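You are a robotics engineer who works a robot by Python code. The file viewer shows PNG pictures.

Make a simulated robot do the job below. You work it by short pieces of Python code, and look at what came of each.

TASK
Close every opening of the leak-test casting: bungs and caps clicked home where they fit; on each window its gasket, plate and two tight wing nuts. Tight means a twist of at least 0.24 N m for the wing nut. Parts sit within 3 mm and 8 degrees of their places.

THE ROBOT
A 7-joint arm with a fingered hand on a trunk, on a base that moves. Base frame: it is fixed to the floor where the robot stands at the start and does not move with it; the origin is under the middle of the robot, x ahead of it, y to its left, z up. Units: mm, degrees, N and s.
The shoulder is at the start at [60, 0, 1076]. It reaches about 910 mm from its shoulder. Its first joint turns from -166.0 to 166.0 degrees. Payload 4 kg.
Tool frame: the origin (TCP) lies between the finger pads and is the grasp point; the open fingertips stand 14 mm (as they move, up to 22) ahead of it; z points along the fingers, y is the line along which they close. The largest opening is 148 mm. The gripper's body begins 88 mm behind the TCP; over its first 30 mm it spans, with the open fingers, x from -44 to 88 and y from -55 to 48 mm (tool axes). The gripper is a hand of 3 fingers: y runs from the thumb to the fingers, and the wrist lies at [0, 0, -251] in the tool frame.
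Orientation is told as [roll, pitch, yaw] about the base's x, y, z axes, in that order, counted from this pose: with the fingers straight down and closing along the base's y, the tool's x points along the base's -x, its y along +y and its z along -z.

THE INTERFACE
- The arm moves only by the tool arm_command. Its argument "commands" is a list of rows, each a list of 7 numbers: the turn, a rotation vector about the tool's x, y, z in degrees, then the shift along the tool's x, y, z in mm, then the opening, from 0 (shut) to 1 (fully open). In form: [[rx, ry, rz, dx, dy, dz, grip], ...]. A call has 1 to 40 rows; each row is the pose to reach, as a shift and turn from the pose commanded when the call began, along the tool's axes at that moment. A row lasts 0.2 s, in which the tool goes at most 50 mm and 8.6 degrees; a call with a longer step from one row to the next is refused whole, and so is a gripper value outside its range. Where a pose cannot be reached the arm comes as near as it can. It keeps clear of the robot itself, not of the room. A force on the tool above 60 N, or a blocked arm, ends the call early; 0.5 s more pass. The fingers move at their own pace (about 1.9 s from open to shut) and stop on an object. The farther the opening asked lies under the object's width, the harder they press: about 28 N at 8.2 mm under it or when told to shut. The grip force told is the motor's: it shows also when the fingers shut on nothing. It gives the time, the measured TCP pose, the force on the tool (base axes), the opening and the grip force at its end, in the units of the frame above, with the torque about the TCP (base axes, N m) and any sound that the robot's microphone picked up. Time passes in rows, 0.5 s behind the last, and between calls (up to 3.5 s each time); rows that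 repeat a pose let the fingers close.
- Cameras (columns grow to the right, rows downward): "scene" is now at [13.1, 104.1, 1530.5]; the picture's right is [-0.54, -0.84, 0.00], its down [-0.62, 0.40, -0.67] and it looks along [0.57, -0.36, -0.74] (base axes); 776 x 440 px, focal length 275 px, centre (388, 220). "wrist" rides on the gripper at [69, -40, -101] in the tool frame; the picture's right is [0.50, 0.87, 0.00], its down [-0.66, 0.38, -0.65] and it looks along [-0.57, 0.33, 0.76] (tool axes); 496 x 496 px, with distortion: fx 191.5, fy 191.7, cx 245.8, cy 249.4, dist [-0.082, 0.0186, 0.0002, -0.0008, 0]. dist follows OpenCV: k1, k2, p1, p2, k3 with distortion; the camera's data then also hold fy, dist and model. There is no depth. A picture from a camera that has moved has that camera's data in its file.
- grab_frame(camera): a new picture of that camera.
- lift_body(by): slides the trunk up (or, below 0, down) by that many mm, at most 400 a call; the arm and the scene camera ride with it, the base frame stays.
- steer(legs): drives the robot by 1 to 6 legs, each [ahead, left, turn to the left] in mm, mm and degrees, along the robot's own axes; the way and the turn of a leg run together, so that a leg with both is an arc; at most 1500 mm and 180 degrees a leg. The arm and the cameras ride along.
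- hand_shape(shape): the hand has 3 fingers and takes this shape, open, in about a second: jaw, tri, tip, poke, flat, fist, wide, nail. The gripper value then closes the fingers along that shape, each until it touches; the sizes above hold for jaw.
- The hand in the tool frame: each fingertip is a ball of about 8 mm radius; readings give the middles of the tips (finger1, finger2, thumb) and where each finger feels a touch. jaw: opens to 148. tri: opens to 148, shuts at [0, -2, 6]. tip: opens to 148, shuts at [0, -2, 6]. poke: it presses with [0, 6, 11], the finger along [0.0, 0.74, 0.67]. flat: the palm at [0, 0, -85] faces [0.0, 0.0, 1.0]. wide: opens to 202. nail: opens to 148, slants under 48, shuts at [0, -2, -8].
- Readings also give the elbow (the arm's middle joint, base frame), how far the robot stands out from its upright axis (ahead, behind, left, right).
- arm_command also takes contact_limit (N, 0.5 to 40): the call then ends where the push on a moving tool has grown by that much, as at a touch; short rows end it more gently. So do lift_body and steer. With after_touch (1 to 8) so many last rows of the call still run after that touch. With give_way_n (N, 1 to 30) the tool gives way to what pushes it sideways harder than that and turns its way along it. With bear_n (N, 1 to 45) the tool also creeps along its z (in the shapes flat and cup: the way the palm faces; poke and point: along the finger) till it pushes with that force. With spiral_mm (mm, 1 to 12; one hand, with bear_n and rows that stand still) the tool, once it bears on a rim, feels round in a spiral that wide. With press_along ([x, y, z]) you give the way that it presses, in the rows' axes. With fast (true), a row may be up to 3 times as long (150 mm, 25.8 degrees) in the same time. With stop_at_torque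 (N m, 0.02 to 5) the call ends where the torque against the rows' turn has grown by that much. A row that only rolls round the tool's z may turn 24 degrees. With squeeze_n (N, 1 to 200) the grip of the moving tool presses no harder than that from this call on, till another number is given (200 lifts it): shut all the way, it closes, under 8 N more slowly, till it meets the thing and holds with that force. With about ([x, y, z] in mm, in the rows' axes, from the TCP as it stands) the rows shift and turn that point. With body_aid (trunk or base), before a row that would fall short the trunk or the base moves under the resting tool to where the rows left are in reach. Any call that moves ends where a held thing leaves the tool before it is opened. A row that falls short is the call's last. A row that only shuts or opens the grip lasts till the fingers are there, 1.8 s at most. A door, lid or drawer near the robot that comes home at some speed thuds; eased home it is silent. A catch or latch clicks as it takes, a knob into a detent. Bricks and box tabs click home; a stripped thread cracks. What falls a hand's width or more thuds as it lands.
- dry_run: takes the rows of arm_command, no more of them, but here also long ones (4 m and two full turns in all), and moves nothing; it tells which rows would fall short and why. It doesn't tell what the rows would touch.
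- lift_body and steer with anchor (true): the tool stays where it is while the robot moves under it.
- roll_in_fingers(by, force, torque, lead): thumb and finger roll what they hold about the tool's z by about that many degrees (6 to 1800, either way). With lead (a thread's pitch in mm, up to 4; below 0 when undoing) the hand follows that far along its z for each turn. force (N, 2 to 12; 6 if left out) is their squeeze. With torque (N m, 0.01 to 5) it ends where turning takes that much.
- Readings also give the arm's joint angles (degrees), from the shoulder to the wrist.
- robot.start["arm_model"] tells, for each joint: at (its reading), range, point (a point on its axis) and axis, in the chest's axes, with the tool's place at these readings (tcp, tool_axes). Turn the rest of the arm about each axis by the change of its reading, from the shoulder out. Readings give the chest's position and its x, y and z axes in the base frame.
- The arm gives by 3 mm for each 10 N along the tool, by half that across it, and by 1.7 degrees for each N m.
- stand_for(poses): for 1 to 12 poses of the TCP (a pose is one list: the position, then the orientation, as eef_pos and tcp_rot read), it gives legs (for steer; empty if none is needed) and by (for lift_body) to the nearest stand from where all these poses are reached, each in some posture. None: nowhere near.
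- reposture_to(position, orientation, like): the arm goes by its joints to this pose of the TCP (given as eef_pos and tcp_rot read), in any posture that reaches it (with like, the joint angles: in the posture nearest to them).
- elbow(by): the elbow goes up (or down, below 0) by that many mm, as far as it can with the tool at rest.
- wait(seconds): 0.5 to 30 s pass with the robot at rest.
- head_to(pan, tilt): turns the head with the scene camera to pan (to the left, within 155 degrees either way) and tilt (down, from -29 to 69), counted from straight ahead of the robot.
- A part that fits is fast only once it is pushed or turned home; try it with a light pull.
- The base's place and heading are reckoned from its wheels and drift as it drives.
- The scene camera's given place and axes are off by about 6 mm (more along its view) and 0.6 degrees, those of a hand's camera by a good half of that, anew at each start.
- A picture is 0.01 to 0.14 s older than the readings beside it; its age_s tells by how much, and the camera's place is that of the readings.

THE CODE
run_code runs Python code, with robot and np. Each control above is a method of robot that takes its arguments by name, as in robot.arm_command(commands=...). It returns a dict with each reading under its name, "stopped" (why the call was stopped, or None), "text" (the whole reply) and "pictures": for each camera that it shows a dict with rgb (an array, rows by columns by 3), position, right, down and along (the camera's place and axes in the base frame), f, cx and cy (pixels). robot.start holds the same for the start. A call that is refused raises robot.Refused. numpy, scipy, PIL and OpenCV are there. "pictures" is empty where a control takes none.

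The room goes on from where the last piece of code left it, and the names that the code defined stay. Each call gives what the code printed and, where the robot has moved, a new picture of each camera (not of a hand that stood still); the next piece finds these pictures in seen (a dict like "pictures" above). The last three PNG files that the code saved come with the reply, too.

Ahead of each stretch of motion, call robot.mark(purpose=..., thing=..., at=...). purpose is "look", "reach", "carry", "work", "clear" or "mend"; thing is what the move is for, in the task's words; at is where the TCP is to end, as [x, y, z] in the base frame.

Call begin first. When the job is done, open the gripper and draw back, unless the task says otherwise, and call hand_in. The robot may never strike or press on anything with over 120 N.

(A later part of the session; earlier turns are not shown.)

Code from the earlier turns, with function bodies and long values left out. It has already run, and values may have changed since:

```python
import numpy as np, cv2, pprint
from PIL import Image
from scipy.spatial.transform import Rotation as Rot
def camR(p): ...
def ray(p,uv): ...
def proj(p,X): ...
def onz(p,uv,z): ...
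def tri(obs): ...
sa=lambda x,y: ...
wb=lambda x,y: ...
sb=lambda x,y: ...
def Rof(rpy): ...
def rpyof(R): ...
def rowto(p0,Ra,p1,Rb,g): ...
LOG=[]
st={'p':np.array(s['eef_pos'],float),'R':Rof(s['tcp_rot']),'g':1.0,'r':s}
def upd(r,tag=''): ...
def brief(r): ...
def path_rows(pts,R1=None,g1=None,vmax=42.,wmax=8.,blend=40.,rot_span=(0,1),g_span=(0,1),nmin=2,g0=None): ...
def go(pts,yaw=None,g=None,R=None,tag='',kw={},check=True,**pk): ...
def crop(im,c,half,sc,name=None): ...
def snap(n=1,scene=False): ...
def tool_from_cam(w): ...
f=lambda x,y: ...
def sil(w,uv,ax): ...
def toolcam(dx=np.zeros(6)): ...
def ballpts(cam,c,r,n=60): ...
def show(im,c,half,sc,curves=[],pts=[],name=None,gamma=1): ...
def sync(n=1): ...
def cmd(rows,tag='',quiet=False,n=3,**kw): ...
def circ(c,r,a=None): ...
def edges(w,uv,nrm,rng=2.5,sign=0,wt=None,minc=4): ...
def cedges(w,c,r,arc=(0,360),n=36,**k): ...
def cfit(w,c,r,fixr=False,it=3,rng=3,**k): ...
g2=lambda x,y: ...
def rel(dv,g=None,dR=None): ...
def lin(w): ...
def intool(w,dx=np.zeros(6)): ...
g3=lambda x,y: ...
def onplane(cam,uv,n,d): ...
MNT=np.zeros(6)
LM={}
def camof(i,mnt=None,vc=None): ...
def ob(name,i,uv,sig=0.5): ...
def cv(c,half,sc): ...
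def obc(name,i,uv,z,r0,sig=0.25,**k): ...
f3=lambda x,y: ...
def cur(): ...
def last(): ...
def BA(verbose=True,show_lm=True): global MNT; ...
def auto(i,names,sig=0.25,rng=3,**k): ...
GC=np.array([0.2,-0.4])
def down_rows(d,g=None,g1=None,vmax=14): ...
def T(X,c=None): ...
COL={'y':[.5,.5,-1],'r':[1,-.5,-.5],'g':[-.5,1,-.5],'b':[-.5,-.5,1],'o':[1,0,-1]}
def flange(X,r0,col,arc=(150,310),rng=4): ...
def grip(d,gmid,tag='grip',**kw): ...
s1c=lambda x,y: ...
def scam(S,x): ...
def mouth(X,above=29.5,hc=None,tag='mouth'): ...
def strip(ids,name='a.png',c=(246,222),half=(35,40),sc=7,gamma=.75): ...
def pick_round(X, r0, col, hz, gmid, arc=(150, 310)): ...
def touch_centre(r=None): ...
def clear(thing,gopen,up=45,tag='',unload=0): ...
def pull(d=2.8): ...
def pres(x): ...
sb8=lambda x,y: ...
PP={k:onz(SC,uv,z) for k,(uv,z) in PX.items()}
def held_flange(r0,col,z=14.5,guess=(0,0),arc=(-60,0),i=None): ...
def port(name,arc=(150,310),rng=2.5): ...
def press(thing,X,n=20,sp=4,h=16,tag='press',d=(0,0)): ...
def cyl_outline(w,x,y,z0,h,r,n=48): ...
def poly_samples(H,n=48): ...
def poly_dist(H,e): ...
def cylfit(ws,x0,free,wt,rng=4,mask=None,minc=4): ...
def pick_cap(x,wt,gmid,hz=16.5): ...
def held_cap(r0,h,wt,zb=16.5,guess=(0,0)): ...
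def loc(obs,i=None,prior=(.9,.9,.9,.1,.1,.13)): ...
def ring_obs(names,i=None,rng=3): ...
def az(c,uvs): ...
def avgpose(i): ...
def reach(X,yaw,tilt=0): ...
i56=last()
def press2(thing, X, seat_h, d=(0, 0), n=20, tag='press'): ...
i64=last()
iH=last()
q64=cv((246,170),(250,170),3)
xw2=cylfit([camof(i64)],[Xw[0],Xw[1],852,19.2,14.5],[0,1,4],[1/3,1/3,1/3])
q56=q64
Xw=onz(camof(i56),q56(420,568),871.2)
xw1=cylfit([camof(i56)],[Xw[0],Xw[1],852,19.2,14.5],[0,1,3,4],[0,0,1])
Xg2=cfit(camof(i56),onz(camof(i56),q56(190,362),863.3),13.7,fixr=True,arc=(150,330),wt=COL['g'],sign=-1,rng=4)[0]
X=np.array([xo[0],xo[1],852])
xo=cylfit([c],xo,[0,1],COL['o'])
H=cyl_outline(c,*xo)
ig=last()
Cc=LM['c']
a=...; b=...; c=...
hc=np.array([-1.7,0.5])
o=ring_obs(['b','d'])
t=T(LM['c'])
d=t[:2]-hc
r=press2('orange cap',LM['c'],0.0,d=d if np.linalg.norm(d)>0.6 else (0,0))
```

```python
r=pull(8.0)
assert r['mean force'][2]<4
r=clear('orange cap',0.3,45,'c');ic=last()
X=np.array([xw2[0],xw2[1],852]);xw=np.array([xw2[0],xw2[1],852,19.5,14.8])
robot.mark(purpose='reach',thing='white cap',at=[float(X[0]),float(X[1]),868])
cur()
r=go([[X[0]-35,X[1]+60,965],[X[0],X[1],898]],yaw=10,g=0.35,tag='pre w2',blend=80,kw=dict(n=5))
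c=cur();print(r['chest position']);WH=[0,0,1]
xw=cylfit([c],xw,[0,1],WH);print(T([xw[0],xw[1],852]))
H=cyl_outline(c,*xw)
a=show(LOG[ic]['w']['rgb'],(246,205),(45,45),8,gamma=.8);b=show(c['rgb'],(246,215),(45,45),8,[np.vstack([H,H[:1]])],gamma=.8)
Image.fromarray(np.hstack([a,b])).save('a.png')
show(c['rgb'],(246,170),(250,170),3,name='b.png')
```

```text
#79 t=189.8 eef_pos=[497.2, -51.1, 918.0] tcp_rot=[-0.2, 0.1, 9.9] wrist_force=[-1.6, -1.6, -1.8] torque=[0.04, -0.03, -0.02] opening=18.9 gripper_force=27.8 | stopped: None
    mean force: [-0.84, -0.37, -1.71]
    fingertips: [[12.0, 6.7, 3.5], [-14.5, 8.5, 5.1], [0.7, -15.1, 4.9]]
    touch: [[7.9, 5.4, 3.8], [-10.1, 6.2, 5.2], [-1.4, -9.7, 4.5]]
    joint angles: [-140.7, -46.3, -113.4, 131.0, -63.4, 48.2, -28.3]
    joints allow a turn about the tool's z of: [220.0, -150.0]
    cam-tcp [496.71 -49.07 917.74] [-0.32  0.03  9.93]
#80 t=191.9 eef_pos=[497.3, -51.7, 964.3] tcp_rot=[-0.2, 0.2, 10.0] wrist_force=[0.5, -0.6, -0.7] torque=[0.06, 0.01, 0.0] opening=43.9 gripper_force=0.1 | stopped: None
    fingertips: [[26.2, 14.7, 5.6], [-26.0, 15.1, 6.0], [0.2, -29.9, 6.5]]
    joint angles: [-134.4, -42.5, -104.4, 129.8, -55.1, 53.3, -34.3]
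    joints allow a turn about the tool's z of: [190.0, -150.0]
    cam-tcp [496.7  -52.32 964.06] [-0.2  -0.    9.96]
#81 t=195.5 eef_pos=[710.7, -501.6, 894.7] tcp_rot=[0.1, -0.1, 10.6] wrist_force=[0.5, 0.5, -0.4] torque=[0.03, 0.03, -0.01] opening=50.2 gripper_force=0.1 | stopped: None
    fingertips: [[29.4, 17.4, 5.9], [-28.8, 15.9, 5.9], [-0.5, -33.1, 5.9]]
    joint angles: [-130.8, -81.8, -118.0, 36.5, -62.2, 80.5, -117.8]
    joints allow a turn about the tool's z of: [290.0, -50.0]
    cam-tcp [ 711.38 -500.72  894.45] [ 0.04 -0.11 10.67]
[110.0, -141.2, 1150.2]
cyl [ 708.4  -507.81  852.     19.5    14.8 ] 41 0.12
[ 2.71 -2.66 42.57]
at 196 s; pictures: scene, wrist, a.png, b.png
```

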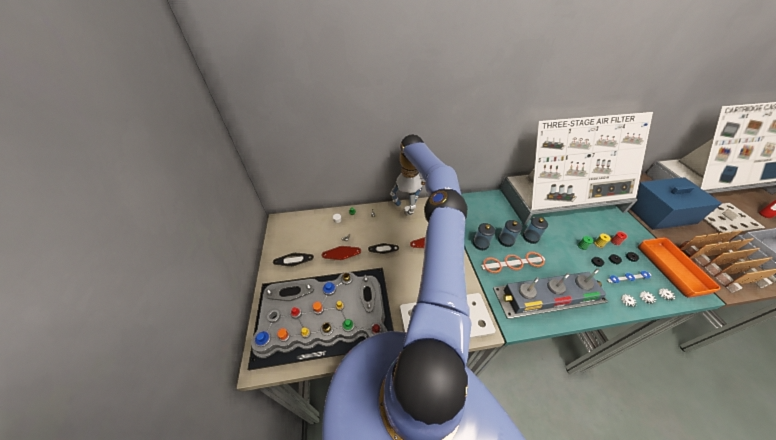

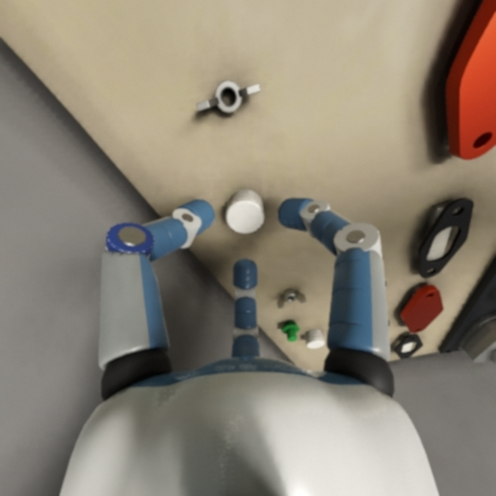

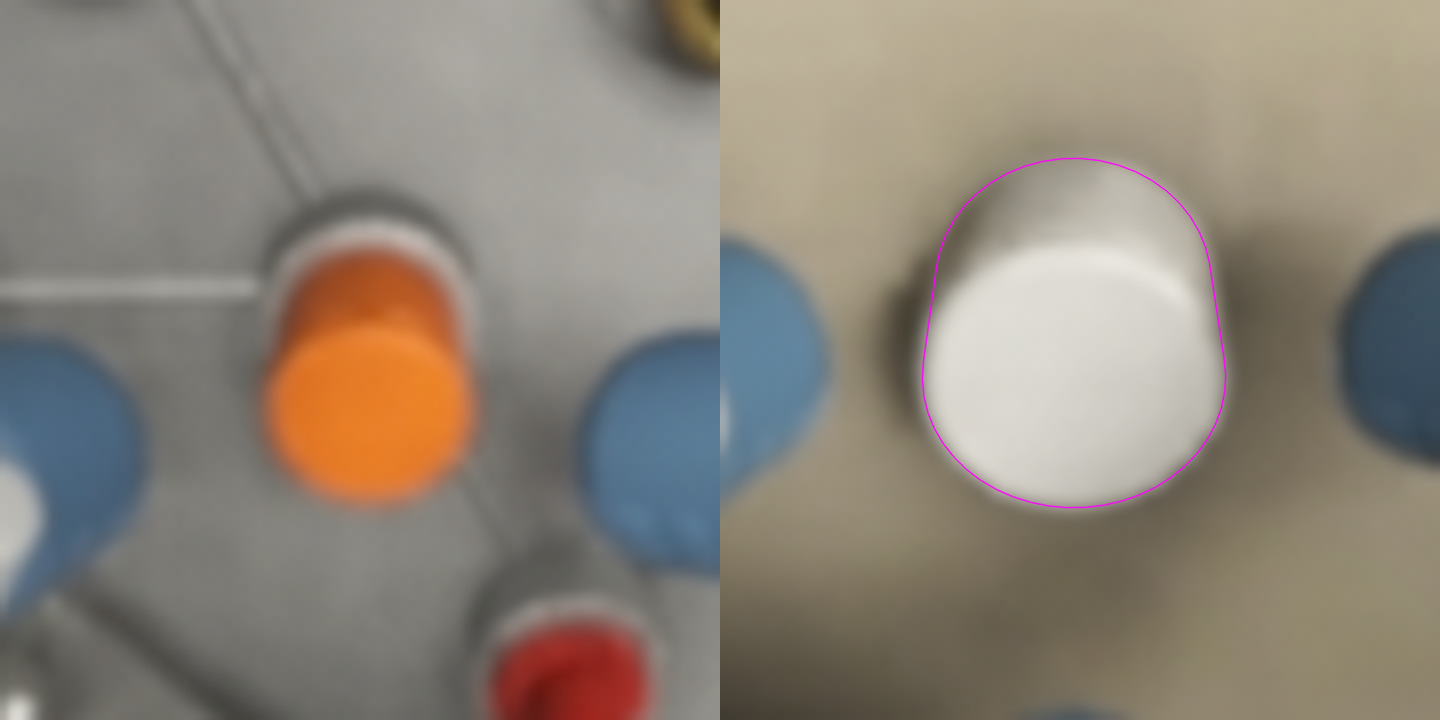

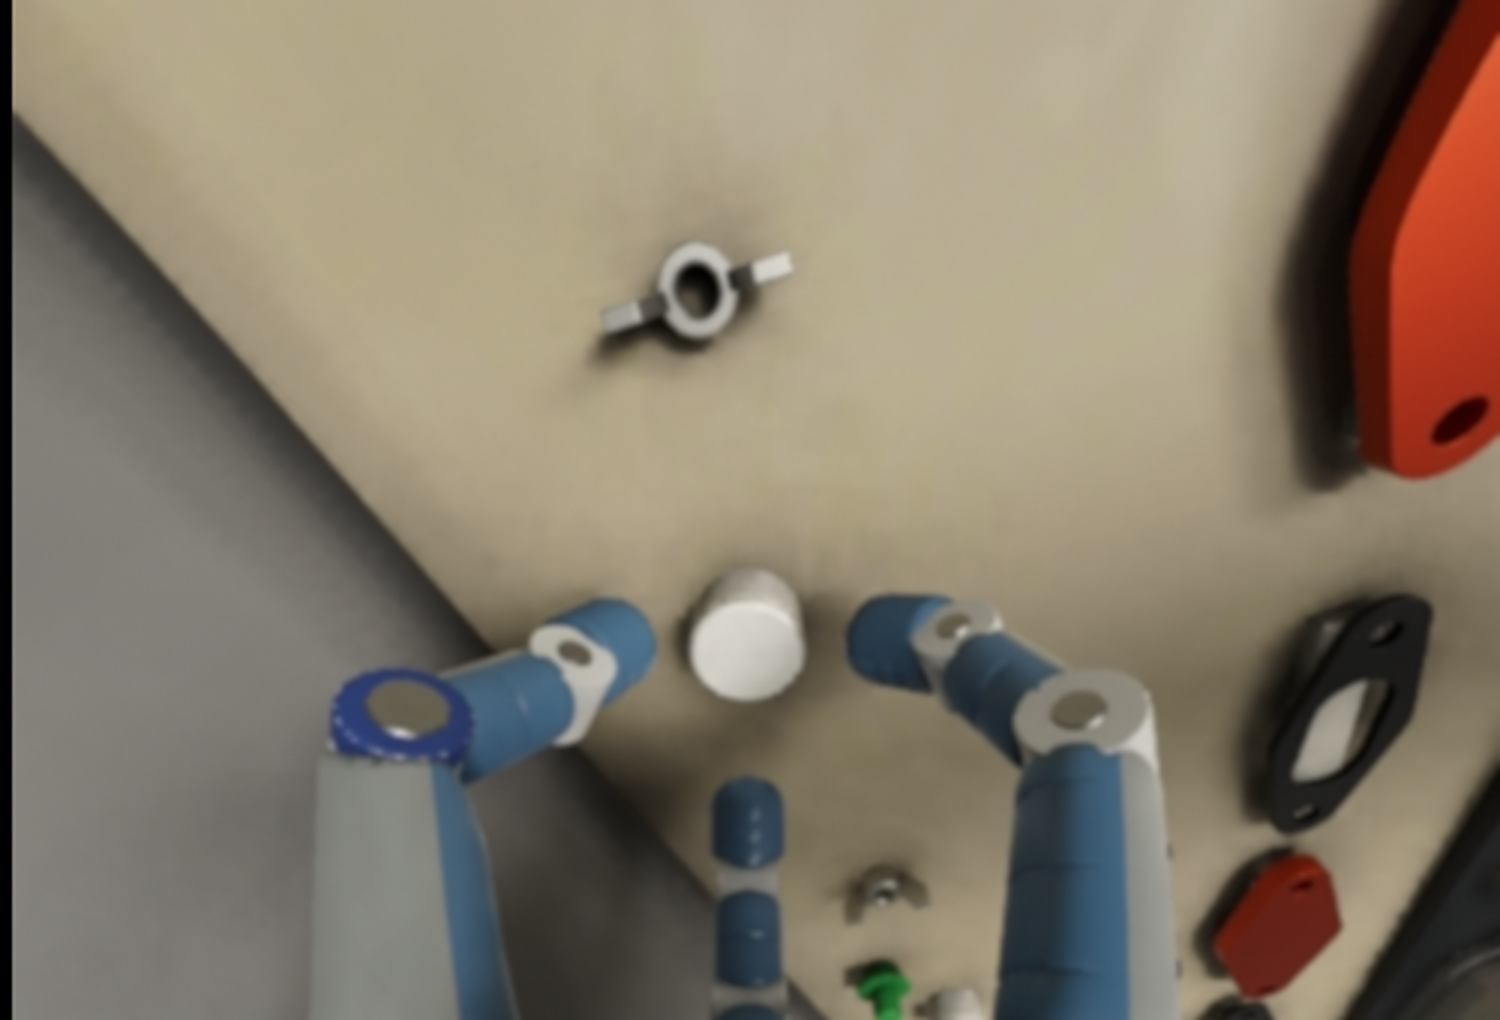

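```python
def prof(i,v0,v1,u=(244,249)):
    im=LOG[i]['w']['rgb'].astype(float)[v0:v1,u[0]:u[1]].mean(1);return im
from scipy.interpolate import CubicSpline
for ids in [(77,78,79),(51,52,53)]:
    for i in ids:
        P=prof(i,200,226);v=np.arange(200,226);vv=np.arange(201,225,.05)
        blue=CubicSpline(v,P[:,2])(vv);col=CubicSpline(v,(P[:,0]-P[:,2])/(P[:,0]+P[:,2]))(vv)
        dk=np.gradient(blue);m=(vv<216)
        e_cap=vv[np.argmax(col>0.28)];e_boss=vv[m][np.argmax(dk[m])];e_base=vv[(vv<212)][np.argmin(dk[vv<212])]
        print(i,'cap edge',round(e_cap,2),'boss edge',round(e_boss,2),'base',round(e_base,2),'gap',round(e_cap-e_boss,2),round(e_cap-e_base,2))
strip([77,78,79],half=(20,22),sc=12,c=(246,218))
```

```text
77 cap edge 217.0 boss edge 212.05 base 205.25 gap 4.95 11.75
78 cap edge 218.1 boss edge 214.3 base 207.25 gap 3.8 10.85
79 cap edge 217.05 boss edge 213.2 base 206.45 gap 3.85 10.6
51 cap edge 212.65 boss edge 208.5 base 211.4 gap 4.15 1.25
52 cap edge 213.65 boss edge 209.5 base 211.95 gap 4.15 1.7
53 cap edge 213.1 boss edge 209.1 base 211.9 gap 4.0 1.2
at 196 s; pictures: a.png
```

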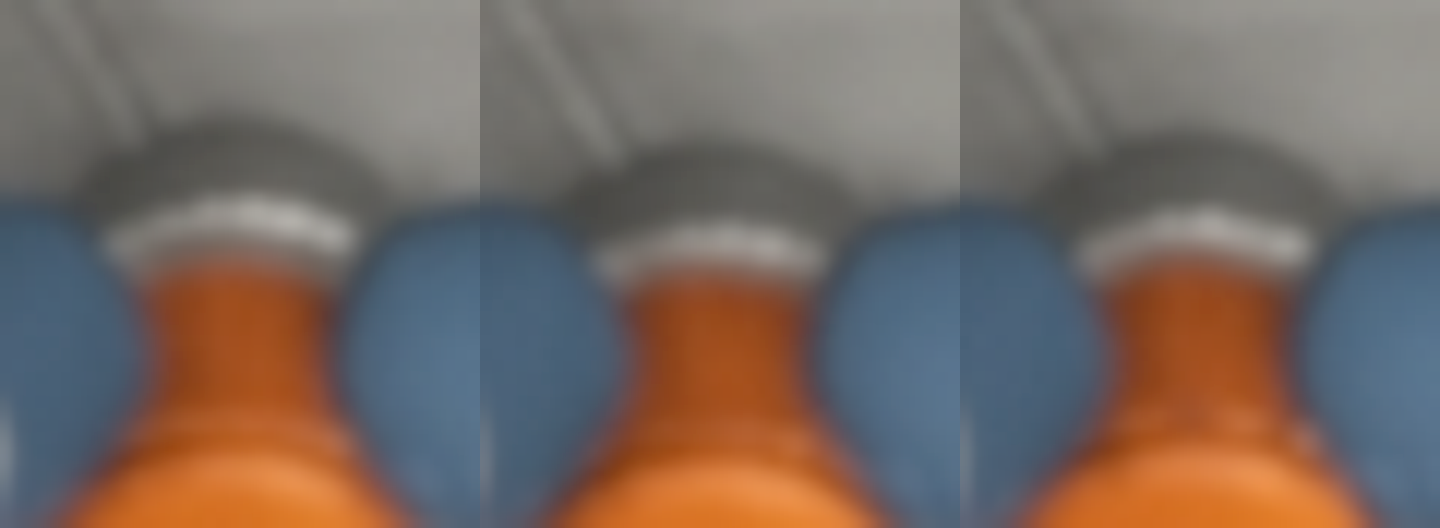

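```python
i81=last()
r=pick_cap(xw,WH,0.28)
ig=last();Dd=LM['d']
if r['gripper_force']>8 and 'touch' in r:
    robot.mark(purpose='carry',thing='white cap',at=[float(Dd[0]),float(Dd[1]),float(Dd[2])])
    cur();p=st['p']
    r=go([[p[0]-8,p[1]+8,985],[Dd[0],Dd[1],985],[Dd[0],Dd[1],Dd[2]+35]],yaw=10,tag='pre d',blend=50,kw=dict(n=5))
    c=cur();tcn=touch_centre();print(tcn)
    top,bot=held_cap(14.8,19.5,[1/3,1/3,1/3],guess=tcn[0])
    w=toolcam(MNT);print(T(Dd))
    a=show(LOG[ig]['w']['rgb'],(246,215),(45,45),8,gamma=.75);b=show(c['rgb'],(246,215),(45,45),8,[proj(c,circ(Dd,10.8)),proj(c,circ(Dd-[0,0,16],10.8)),proj(w,circ(top,14.8)),proj(w,circ(bot,14.8))],gamma=.75)
    Image.fromarray(np.hstack([a,b])).save('a.png');show(c['rgb'],(246,170),(230,170),3,name='b.png')
```

```text
#82 t=196.6 eef_pos=[708.4, -505.2, 870.1] tcp_rot=[0.1, -0.1, 10.6] wrist_force=[0.8, 0.0, 0.7] torque=[-0.02, 0.0, -0.02] opening=50.2 gripper_force=0.1 | stopped: None
    fingertips: [[29.4, 17.4, 5.9], [-28.8, 15.9, 5.9], [-0.5, -33.1, 5.9]]
    joint angles: [-131.7, -83.3, -122.3, 35.5, -59.1, 77.6, -119.0]
    joints allow a turn about the tool's z of: [290.0, -50.0]
    cam-tcp [ 708.91 -502.78  867.98] [ 0.01 -0.06 10.67]
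cyl [ 707.02 -507.87  852.     19.5    14.8 ] 41 0.18
correction [0.95 0.3  0.54]
#83 t=198.3 eef_pos=[709.2, -504.1, 869.2] tcp_rot=[0.1, -0.1, 10.6] wrist_force=[-0.2, -0.2, -0.1] torque=[-0.04, -0.03, -0.05] opening=26.9 gripper_force=27.9 | stopped: None
    fingertips: [[15.4, 9.9, 5.2], [-16.3, 10.1, 5.0], [0.3, -19.2, 5.3]]
    touch: [[11.5, 6.9, 4.8], [-11.6, 6.7, 5.3], [-1.2, -16.4, 4.9]]
    joint angles: [-131.3, -83.0, -122.2, 36.4, -59.2, 77.3, -118.5]
    joints allow a turn about the tool's z of: [290.0, -50.0]
    cam-tcp [ 708.   -503.22  868.98] [-0.01 -0.16 10.55]
#84 t=201.8 eef_pos=[545.5, -159.3, 949.2] tcp_rot=[0.0, -0.1, 10.0] wrist_force=[0.3, 0.3, -0.3] torque=[0.01, 0.01, 0.03] opening=27.0 gripper_force=28.2 | stopped: None
    fingertips: [[14.6, 9.5, 3.9], [-15.8, 9.4, 5.7], [0.3, -19.2, 5.3]]
    touch: [[11.3, 6.6, 4.6], [-12.7, 6.3, 5.1], [-1.2, -16.4, 5.1]]
    joint angles: [-123.6, -45.6, -111.5, 122.9, -56.3, 53.2, -54.0]
    joints allow a turn about the tool's z of: [250.0, -130.0]
    cam-tcp [ 545.59 -159.26  948.42] [-0.16 -0.03 10.13]
(array([-0.6 , -1.83]), np.float64(14.58123652772839))
held top [-1.68 -0.88 -3.  ] 0.11 bottom [-0.57 -1.43 16.5 ] 0.06
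[ 1.61  0.18 35.5 ]
at 202 s; pictures: scene, wrist, a.png, b.png
```

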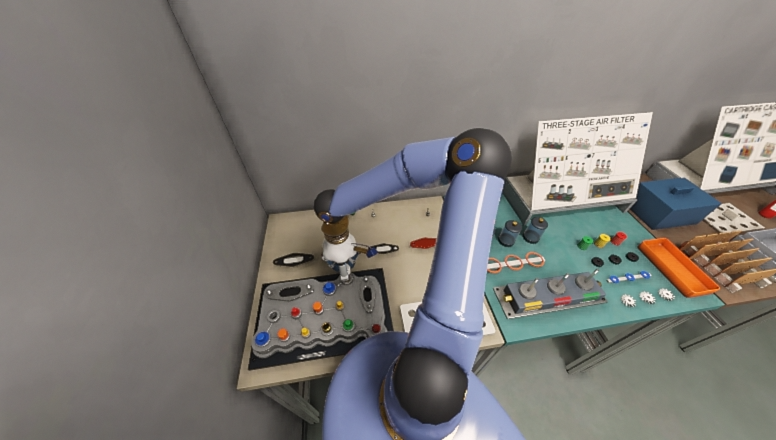

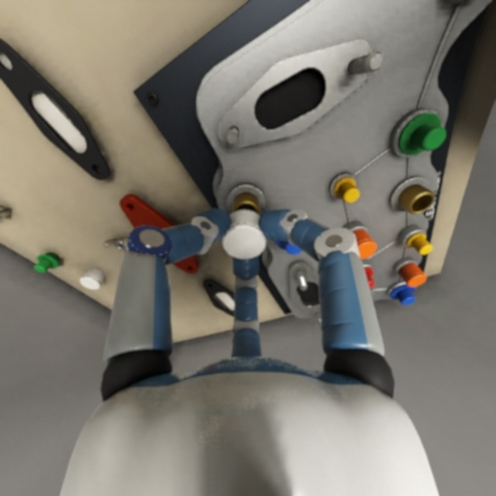

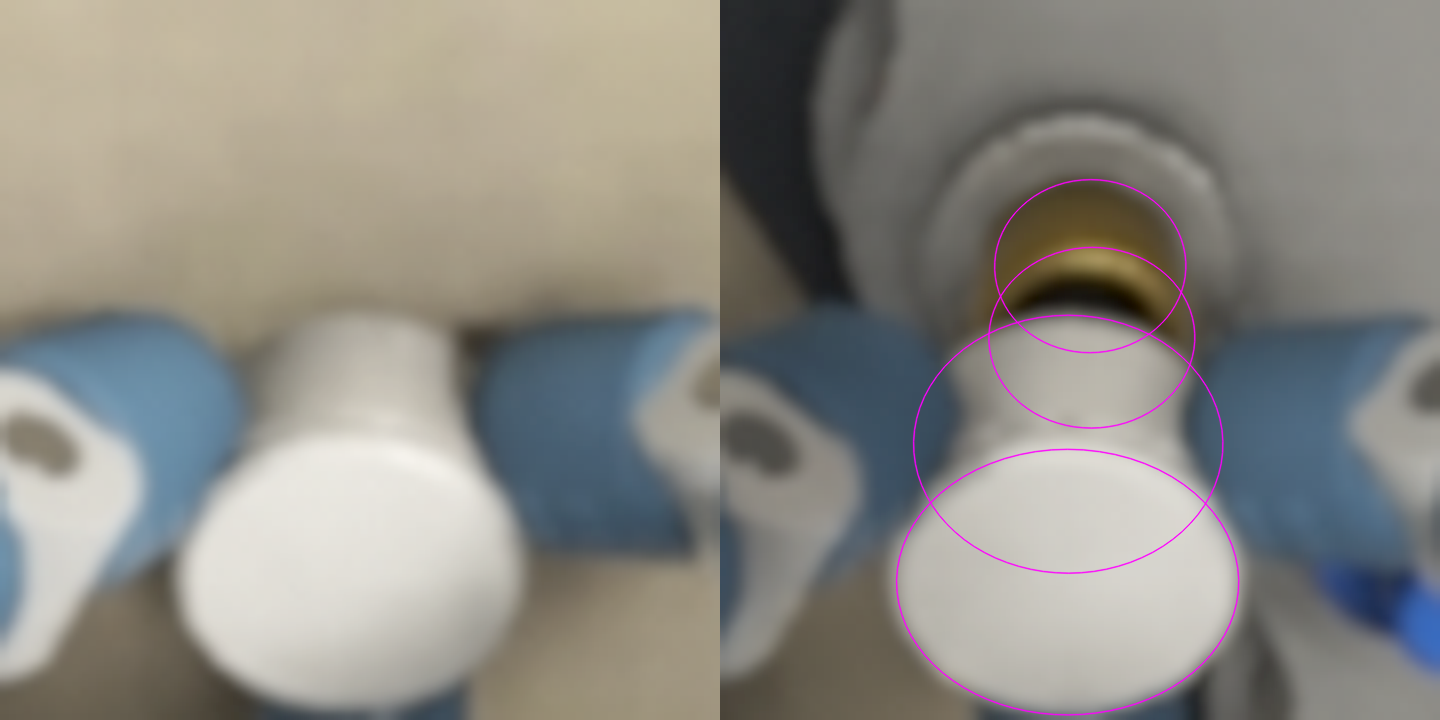

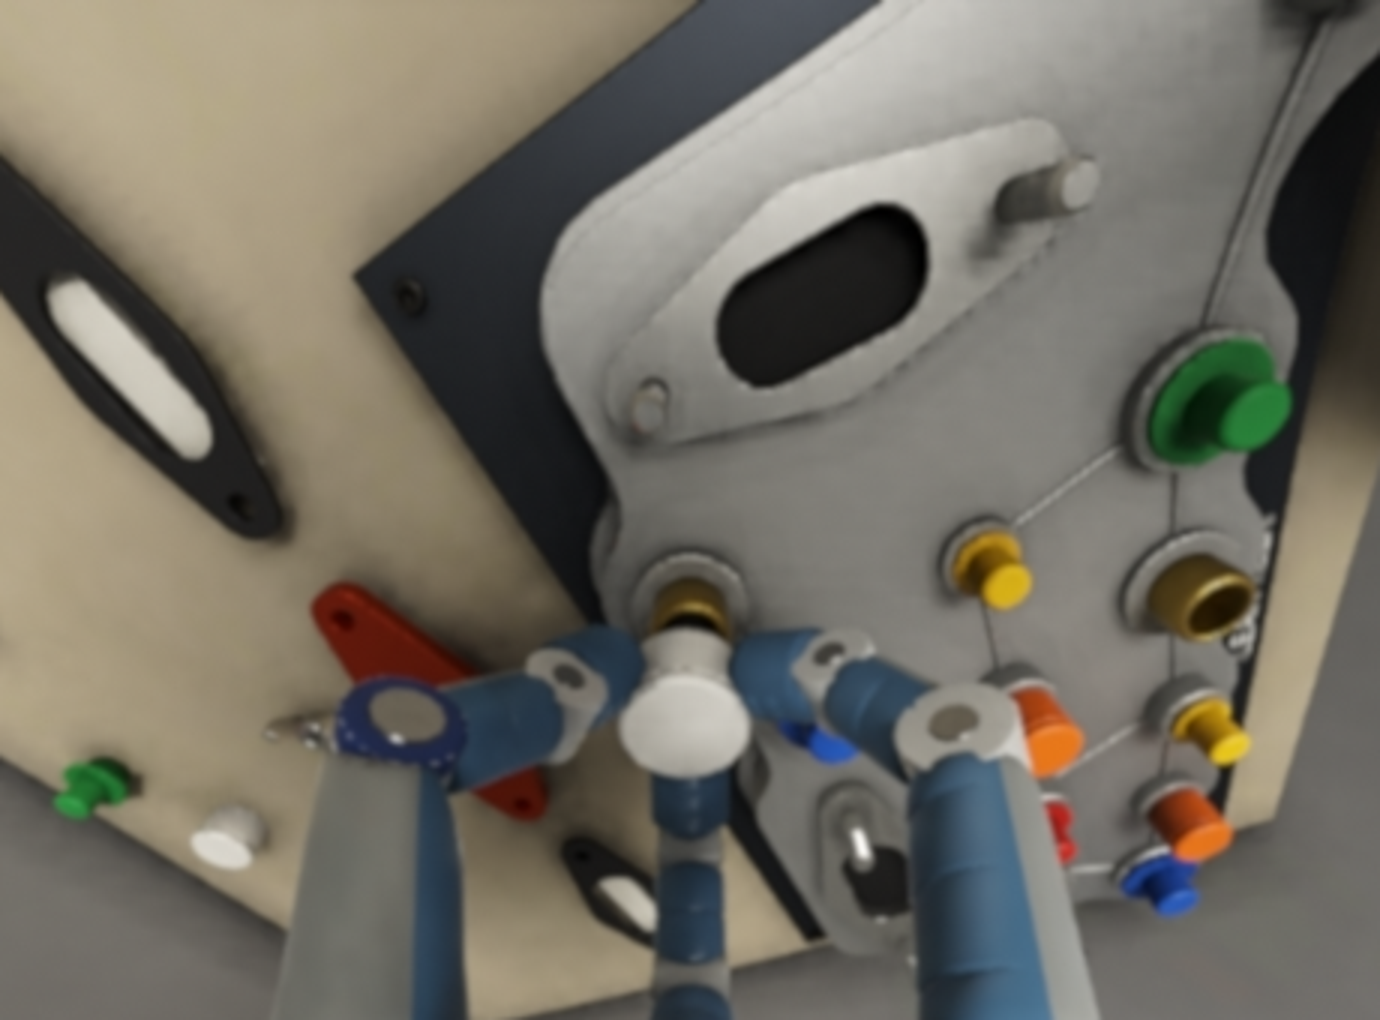

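```python
i84=last();q84=cv((246,170),(230,170),3)
ob('s3',i84,q84(648,413),.4);ob('s4',i84,q84(1078,186),.4);ob('mc2',i84,q84(354,273),.5);ob('s2',i84,q84(866,868),.8)
for X_,uv,sg in ring_obs(['b']): ob('b',i84,uv,.35)
def stub_base(name,r0=10.9,h=16,arc=(165,295)):
    c=cur();yw=rpyof(c['tR'])[2]-20
    cc,rr,e,res=cfit(c,LM[name]-[0,0,h],r0,fixr=True,arc=(arc[0]+yw,arc[1]+yw),wt=[.5,.5,-1],sign=-1,rng=3,minc=2);cc[2]+=h
    print('stub base',cc-LM[name],len(e),round(res,2));return cc
c=cur();ci,rr,e,res=cfit(c,LM['d'],8.35,fixr=True,arc=(175,265),sign=1,rng=2.5);print('inner',ci-LM['d'],res)
cb=stub_base('d');ob('d',i84,proj(c,ci)[0],.4)
OFFB=ci-cb;print(OFFB)
hc=np.array([-0.6,-1.5])
r=mouth(ci,above=20.5,hc=hc)
cb=stub_base('d',arc=(180,280))+OFFB*.5;t=T(cb);d=t[:2]-hc;print('left over',d,t[2])
r=press2('white cap',cb,0.5,d=d if np.linalg.norm(d)>0.6 else (0,0))
if 'snap' in r['text'] : r=pull(8.5 if 'sank' not in r['text'] else 2.6)
strip(range(last()-3,last()+1),sc=5)
```

```text
ring b [ 0.33 -0.73  0.  ] 8.16 36 0.18 True
inner [ 0.64 -0.57  0.  ] 0.04148328926294553
stub base [ 1.49 -0.15  0.  ] 35 0.34
[-0.85 -0.42  0.  ]
shift [ 1.68  1.   15.01]
#85 t=202.9 eef_pos=[541.6, -159.1, 935.3] tcp_rot=[0.0, -0.1, 10.0] wrist_force=[1.1, -0.4, -0.5] torque=[-0.01, 0.01, -0.01] opening=27.0 gripper_force=28.3 | stopped: None
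    fingertips: [[15.2, 9.5, 3.7], [-15.8, 9.4, 5.7], [0.3, -19.2, 5.3]]
    touch: [[11.7, 6.5, 5.3], [-12.7, 6.0, 5.5], [-1.3, -15.8, 4.9]]
    joint angles: [-124.6, -46.5, -113.5, 124.0, -58.6, 51.4, -52.3]
    joints allow a turn about the tool's z of: [250.0, -130.0]
    cam-tcp [ 542.53 -157.69  934.68] [-0.12  0.04 10.05]
stub base [1.58 1.35 0.  ] 36 0.3
left over [-2.42  1.09] 21.68594414685175
#86 t=205.0 eef_pos=[542.5, -158.5, 915.9] tcp_rot=[-0.1, -0.2, 10.0] wrist_force=[0.1, -1.1, 3.3] torque=[-0.02, -0.02, -0.01] opening=27.5 gripper_force=28.3 | stopped: stopped in row 8: the force on the tool changed by as much as was asked; the commanded pose now lies on the row's line, as far along as the tool got
    fingertips: [[15.2, 9.5, 3.7], [-15.8, 9.4, 5.7], [0.0, -21.1, 4.9]]
    touch: [[11.1, 6.7, 3.8], [-12.9, 5.5, 4.6], [-0.5, -15.7, 5.7]]
    joint angles: [-126.8, -48.4, -116.4, 124.0, -61.7, 49.8, -50.1]
    joints allow a turn about the tool's z of: [240.0, -130.0]
    stopped in row 8: the force on the tool changed by as much as was asked; the commanded pose now lies on the row's line, as far along as the tool got
    cam-tcp [ 543.1  -157.1   915.49] [-0.29  0.08 10.06]
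left to go 1.9
#87 t=206.7 eef_pos=[542.3, -157.8, 913.4] tcp_rot=[-0.3, -0.2, 9.8] wrist_force=[-2.1, -3.6, 19.4] torque=[-0.09, -0.02, -0.07] opening=28.8 gripper_force=28.1 | stopped: None
    mean force: [-3.58, -1.81, 15.75]
    fingertips: [[15.9, 8.6, 4.5], [-15.3, 9.7, 3.9], [-0.1, -20.7, 3.9]]
    touch: [[12.0, 7.1, 4.2], [-12.4, 6.7, 3.5], [-1.6, -16.6, 4.5]]
    joint angles: [-127.3, -48.8, -116.9, 123.9, -62.3, 49.6, -49.5]
    joints allow a turn about the tool's z of: [240.0, -130.0]
    heard: snap
    cam-tcp [ 543.57 -158.04  912.39] [-0.24 -0.05  9.99]
#88 t=207.5 eef_pos=[542.7, -158.0, 915.3] tcp_rot=[-0.2, -0.1, 9.8] wrist_force=[-2.1, -1.6, -2.0] torque=[-0.05, -0.01, -0.03] opening=28.6 gripper_force=28.1 | stopped: None
    mean force: [-2.94, -1.33, -1.5]
    fingertips: [[15.9, 8.6, 4.5], [-15.3, 9.7, 3.9], [-0.1, -20.7, 3.9]]
    touch: [[11.9, 7.0, 3.3], [-12.6, 6.8, 4.0], [-0.3, -16.5, 4.0]]
    joint angles: [-126.9, -48.7, -116.5, 123.8, -61.9, 49.9, -50.0]
    joints allow a turn about the tool's z of: [240.0, -130.0]
    cam-tcp [ 544.22 -157.22  913.71] [-0.17  0.06  9.92]
at 208 s; pictures: scene, wrist, a.png
```

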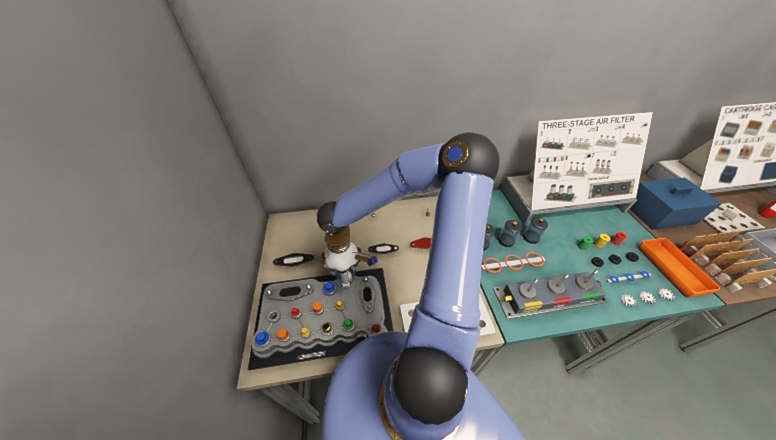

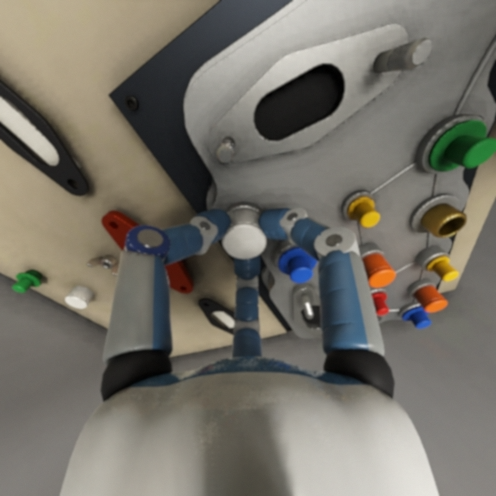

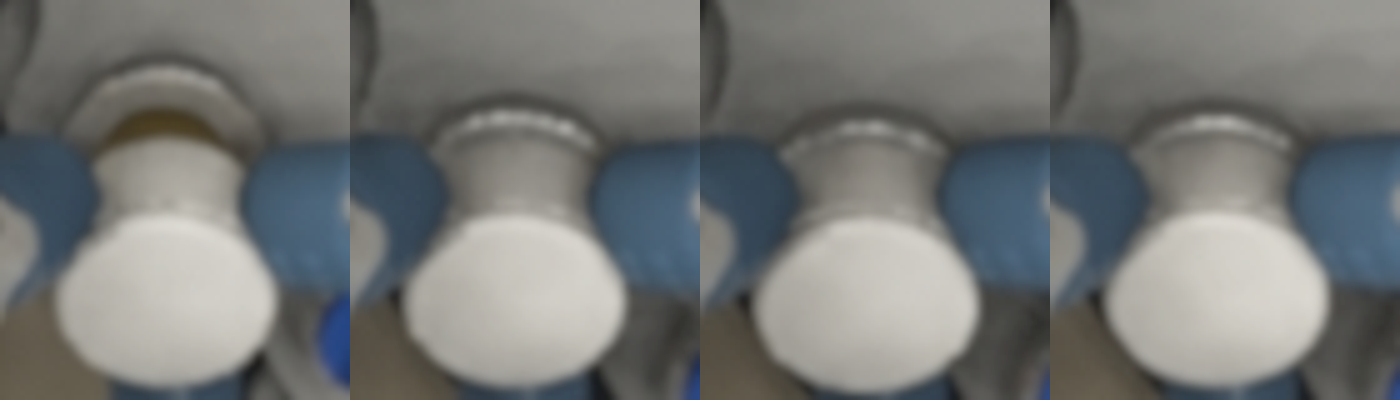

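```python
SH=np.array([170.,-144,0])
def Rtilt(X,yaw,tilt):
    rad=np.array(X,float)-SH;rad[2]=0;rad/=np.linalg.norm(rad);ax=np.cross(rad,[0,0,1.])
    R=Rot.from_rotvec(ax*tilt,degrees=True).as_matrix()@Rof([0,0,yaw]);assert tilt==0 or R[:,2]@rad>0;return R
r=clear('white cap',0.34,45,'d');id_=last()
X=np.array([xw1[0],xw1[1],852]);xw=np.array([xw1[0],xw1[1],852,19.5,14.8]);Rw=Rtilt(X,10,4)
robot.mark(purpose='reach',thing='white cap',at=[float(X[0]),float(X[1]),870])
cur();Pg=X+[0,0,12.5]-Rw[:,2]*6
r=go([Pg-Rw[:,2]*90+[-25,10,0],Pg-Rw[:,2]*30],R=Rw,g=0.35,tag='pre w1',blend=80,kw=dict(n=5))
c=cur();print(r['chest position'])
xw=cylfit([c],xw,[0,1],WH);print(T([xw[0],xw[1],864.5]))
H=cyl_outline(c,*xw)
a=show(LOG[id_]['w']['rgb'],(246,205),(45,45),8,gamma=.8);b=show(c['rgb'],(246,215),(45,45),8,[np.vstack([H,H[:1]])],gamma=.8)
Image.fromarray(np.hstack([a,b])).save('a.png')
show(c['rgb'],(246,170),(250,170),3,name='b.png')
```

```text
#89 t=209.4 eef_pos=[545.5, -158.4, 961.3] tcp_rot=[-0.2, -0.2, 9.9] wrist_force=[-0.2, 0.7, -0.1] torque=[0.03, 0.03, -0.05] opening=50.4 gripper_force=0.0 | stopped: None
    fingertips: [[29.0, 17.6, 6.0], [-27.5, 15.7, 4.7], [0.0, -33.2, 5.9]]
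    joint angles: [-122.1, -44.8, -109.0, 122.8, -55.0, 54.7, -54.6]
    joints allow a turn about the tool's z of: [250.0, -130.0]
    cam-tcp [ 544.73 -156.78  960.79] [-0.17 -0.01  9.94]
#90 t=211.9 eef_pos=[812.3, -252.6, 899.4] tcp_rot=[-1.0, -3.4, 10.5] wrist_force=[-0.7, 0.7, -0.4] torque=[-0.02, 0.0, 0.03] opening=51.0 gripper_force=0.0 | stopped: None
    fingertips: [[29.0, 17.6, 6.0], [-27.5, 15.7, 4.7], [0.4, -34.1, 5.7]]
    joint angles: [-151.5, -78.9, -119.9, 44.8, -61.4, 74.7, -90.1]
    joints allow a turn about the tool's z of: [270.0, -80.0]
    cam-tcp [ 812.94 -250.52  899.17] [-0.97 -3.3  10.35]
[108.9, -143.3, 1150.8]
cyl [ 818.65 -256.44  852.     19.5    14.8 ] 45 0.25
[-3.   -1.06 35.04]
at 212 s; pictures: scene, wrist, a.png, b.png
```

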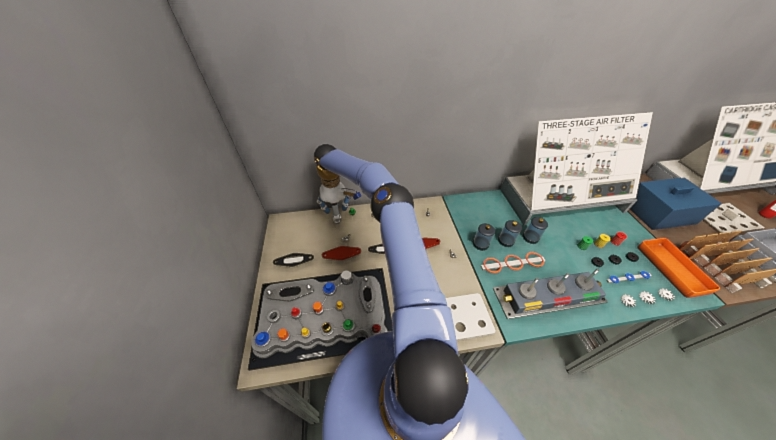

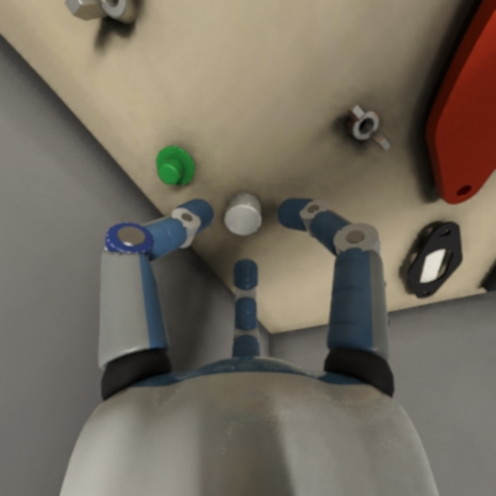

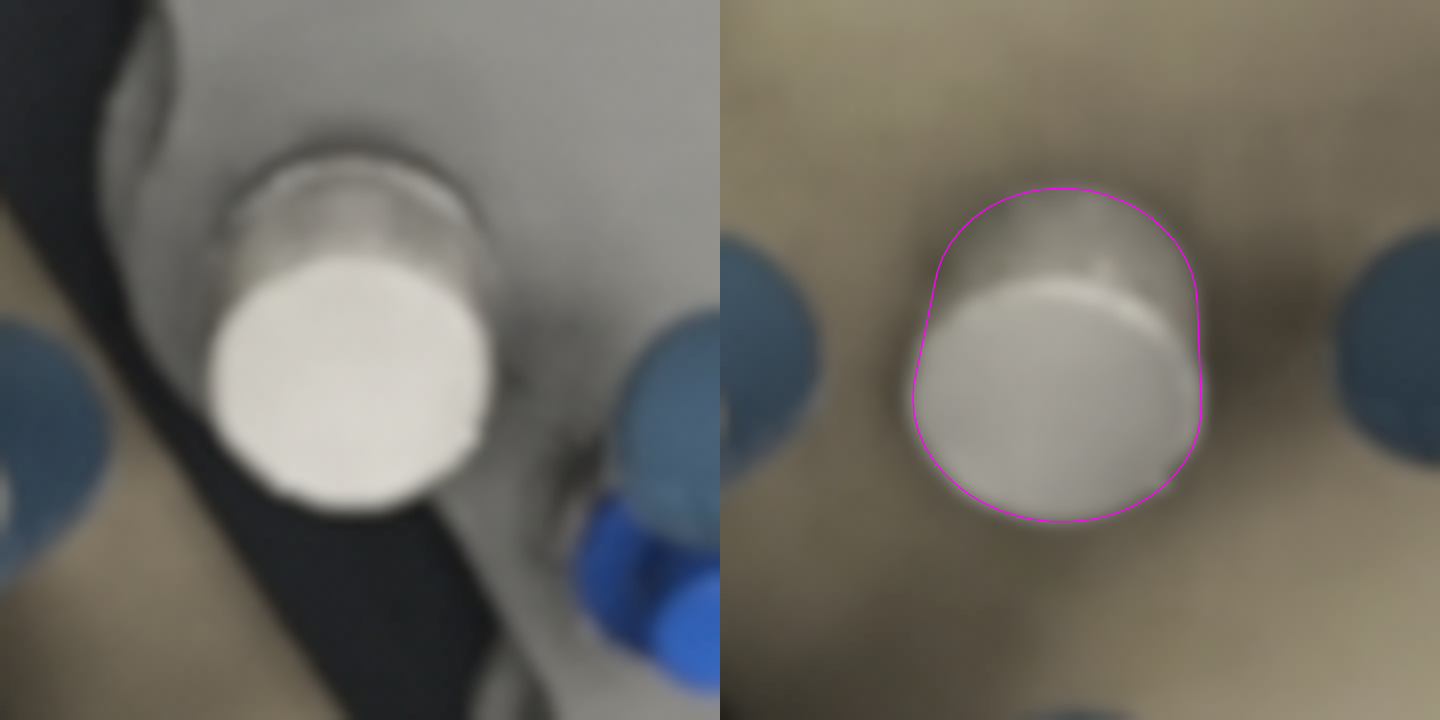

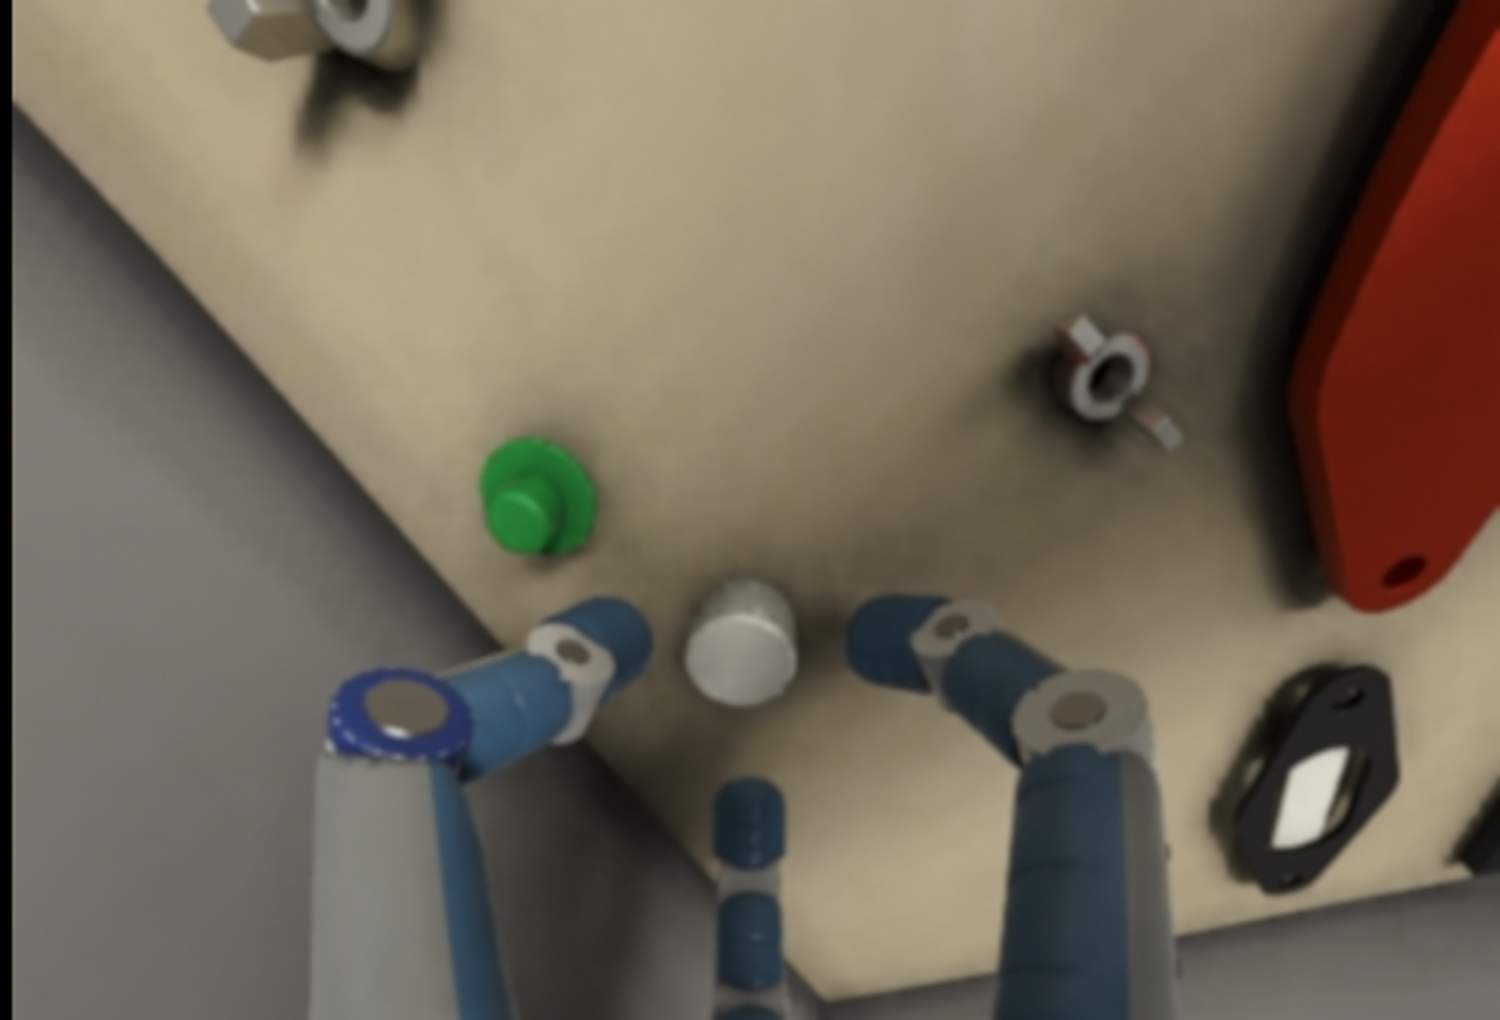

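```python
i90=last()
t=T([xw[0],xw[1],864.3]);rows=down_rows([t[0]-GC[0],t[1]-GC[1],t[2]-6]);
for q_ in rows: q_[6]=0.295
r=cmd(rows,'at w1')
xw=cylfit([cur()],xw,[0,1],WH);t=T([xw[0],xw[1],864.3]);d=[t[0]-GC[0],t[1]-GC[1],np.clip(t[2]-6,-2,2)];print('correction',np.round(d,2))
assert np.linalg.norm(d)<6
r=grip(d,0.265)
ig=last();Bb=LM['b']
if r['gripper_force']>8 and 'touch' in r:
    robot.mark(purpose='carry',thing='white cap',at=[float(Bb[0]),float(Bb[1]),float(Bb[2])])
    cur();p=st['p'];Rh=Rot.from_rotvec(Rot.from_matrix(st['R']@Rof([0,0,10]).T).as_rotvec()*0.5).as_matrix()@Rof([0,0,10])
    r=go([[p[0]-10,p[1]+2,985],[Bb[0],Bb[1],985],[Bb[0],Bb[1],Bb[2]+37]],R=Rh,tag='pre b',blend=50,kw=dict(n=5),rot_span=(.4,.9))
    c=cur();tcn=touch_centre();print(tcn)
    top,bot=held_cap(14.8,19.5,[1/3,1/3,1/3],zb=18.3,guess=tcn[0])
    w=toolcam(MNT);print(T(Bb))
    a=show(LOG[ig]['w']['rgb'],(246,215),(45,45),8,gamma=.75);b=show(c['rgb'],(246,215),(45,45),8,[proj(c,circ(Bb,10.8)),proj(c,circ(Bb-[0,0,16],10.8)),proj(w,circ(top,14.8)),proj(w,circ(bot,14.8))],gamma=.75)
    Image.fromarray(np.hstack([a,b])).save('a.png');show(c['rgb'],(246,170),(230,170),3,name='b.png')
```

```text
#91 t=213.2 eef_pos=[818.7, -252.0, 870.6] tcp_rot=[-1.0, -3.5, 10.2] wrist_force=[0.0, -0.3, 0.1] torque=[-0.01, -0.02, 0.01] opening=44.5 gripper_force=0.1 | stopped: None
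    fingertips: [[25.5, 15.5, 5.6], [-25.8, 14.7, 5.6], [0.4, -30.6, 5.9]]
    joint angles: [-153.2, -82.3, -120.5, 41.1, -62.4, 73.2, -91.4]
    joints allow a turn about the tool's z of: [270.0, -80.0]
    cam-tcp [ 818.07 -251.67  869.65] [-1.13 -3.44 10.42]
cyl [ 820.7  -258.15  852.     19.5    14.8 ] 42 0.15
correction [-0.99 -1.87 -0.07]
#92 t=214.6 eef_pos=[820.3, -253.5, 869.8] tcp_rot=[-1.0, -3.5, 10.2] wrist_force=[0.7, 0.0, 0.3] torque=[0.01, -0.02, -0.01] opening=31.3 gripper_force=19.5 | stopped: None
    fingertips: [[16.0, 9.7, 4.4], [-15.9, 10.0, 4.1], [1.1, -20.5, 3.8]]
    touch: [[11.9, 8.1, 4.3], [-13.6, 6.2, 3.2], [-0.5, -15.4, 3.4]]
    joint angles: [-153.7, -82.8, -120.4, 39.6, -62.3, 73.6, -92.2]
    joints allow a turn about the tool's z of: [270.0, -80.0]
    cam-tcp [ 821.19 -253.63  869.15] [-1.11 -3.43 10.25]
#93 t=218.3 eef_pos=[436.0, -51.4, 948.9] tcp_rot=[-0.7, -1.8, 10.8] wrist_force=[-0.1, 0.1, -0.6] torque=[0.0, 0.01, 0.03] opening=30.6 gripper_force=28.7 | stopped: None
    fingertips: [[14.7, 9.3, 3.4], [-16.9, 9.3, 4.2], [1.1, -20.5, 3.8]]
    touch: [[11.0, 7.0, 2.6], [-13.6, 6.0, 4.1], [-1.1, -16.2, 3.9]]
    joint angles: [-133.9, -32.6, -105.4, 143.1, -55.7, 40.3, -27.9]
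    joints allow a turn about the tool's z of: [230.0, -160.0]
    cam-tcp [435.37 -50.93 947.61] [-0.66 -1.6  10.78]
(array([-0.97, -1.51]), np.float64(14.690410323529322))
held top [-3.49 -0.62 -1.2 ] 0.11 bottom [-1.83 -1.12 18.3 ] 0.1
[-0.77  3.52 37.57]
at 218 s; pictures: scene, wrist, a.png, b.png
```

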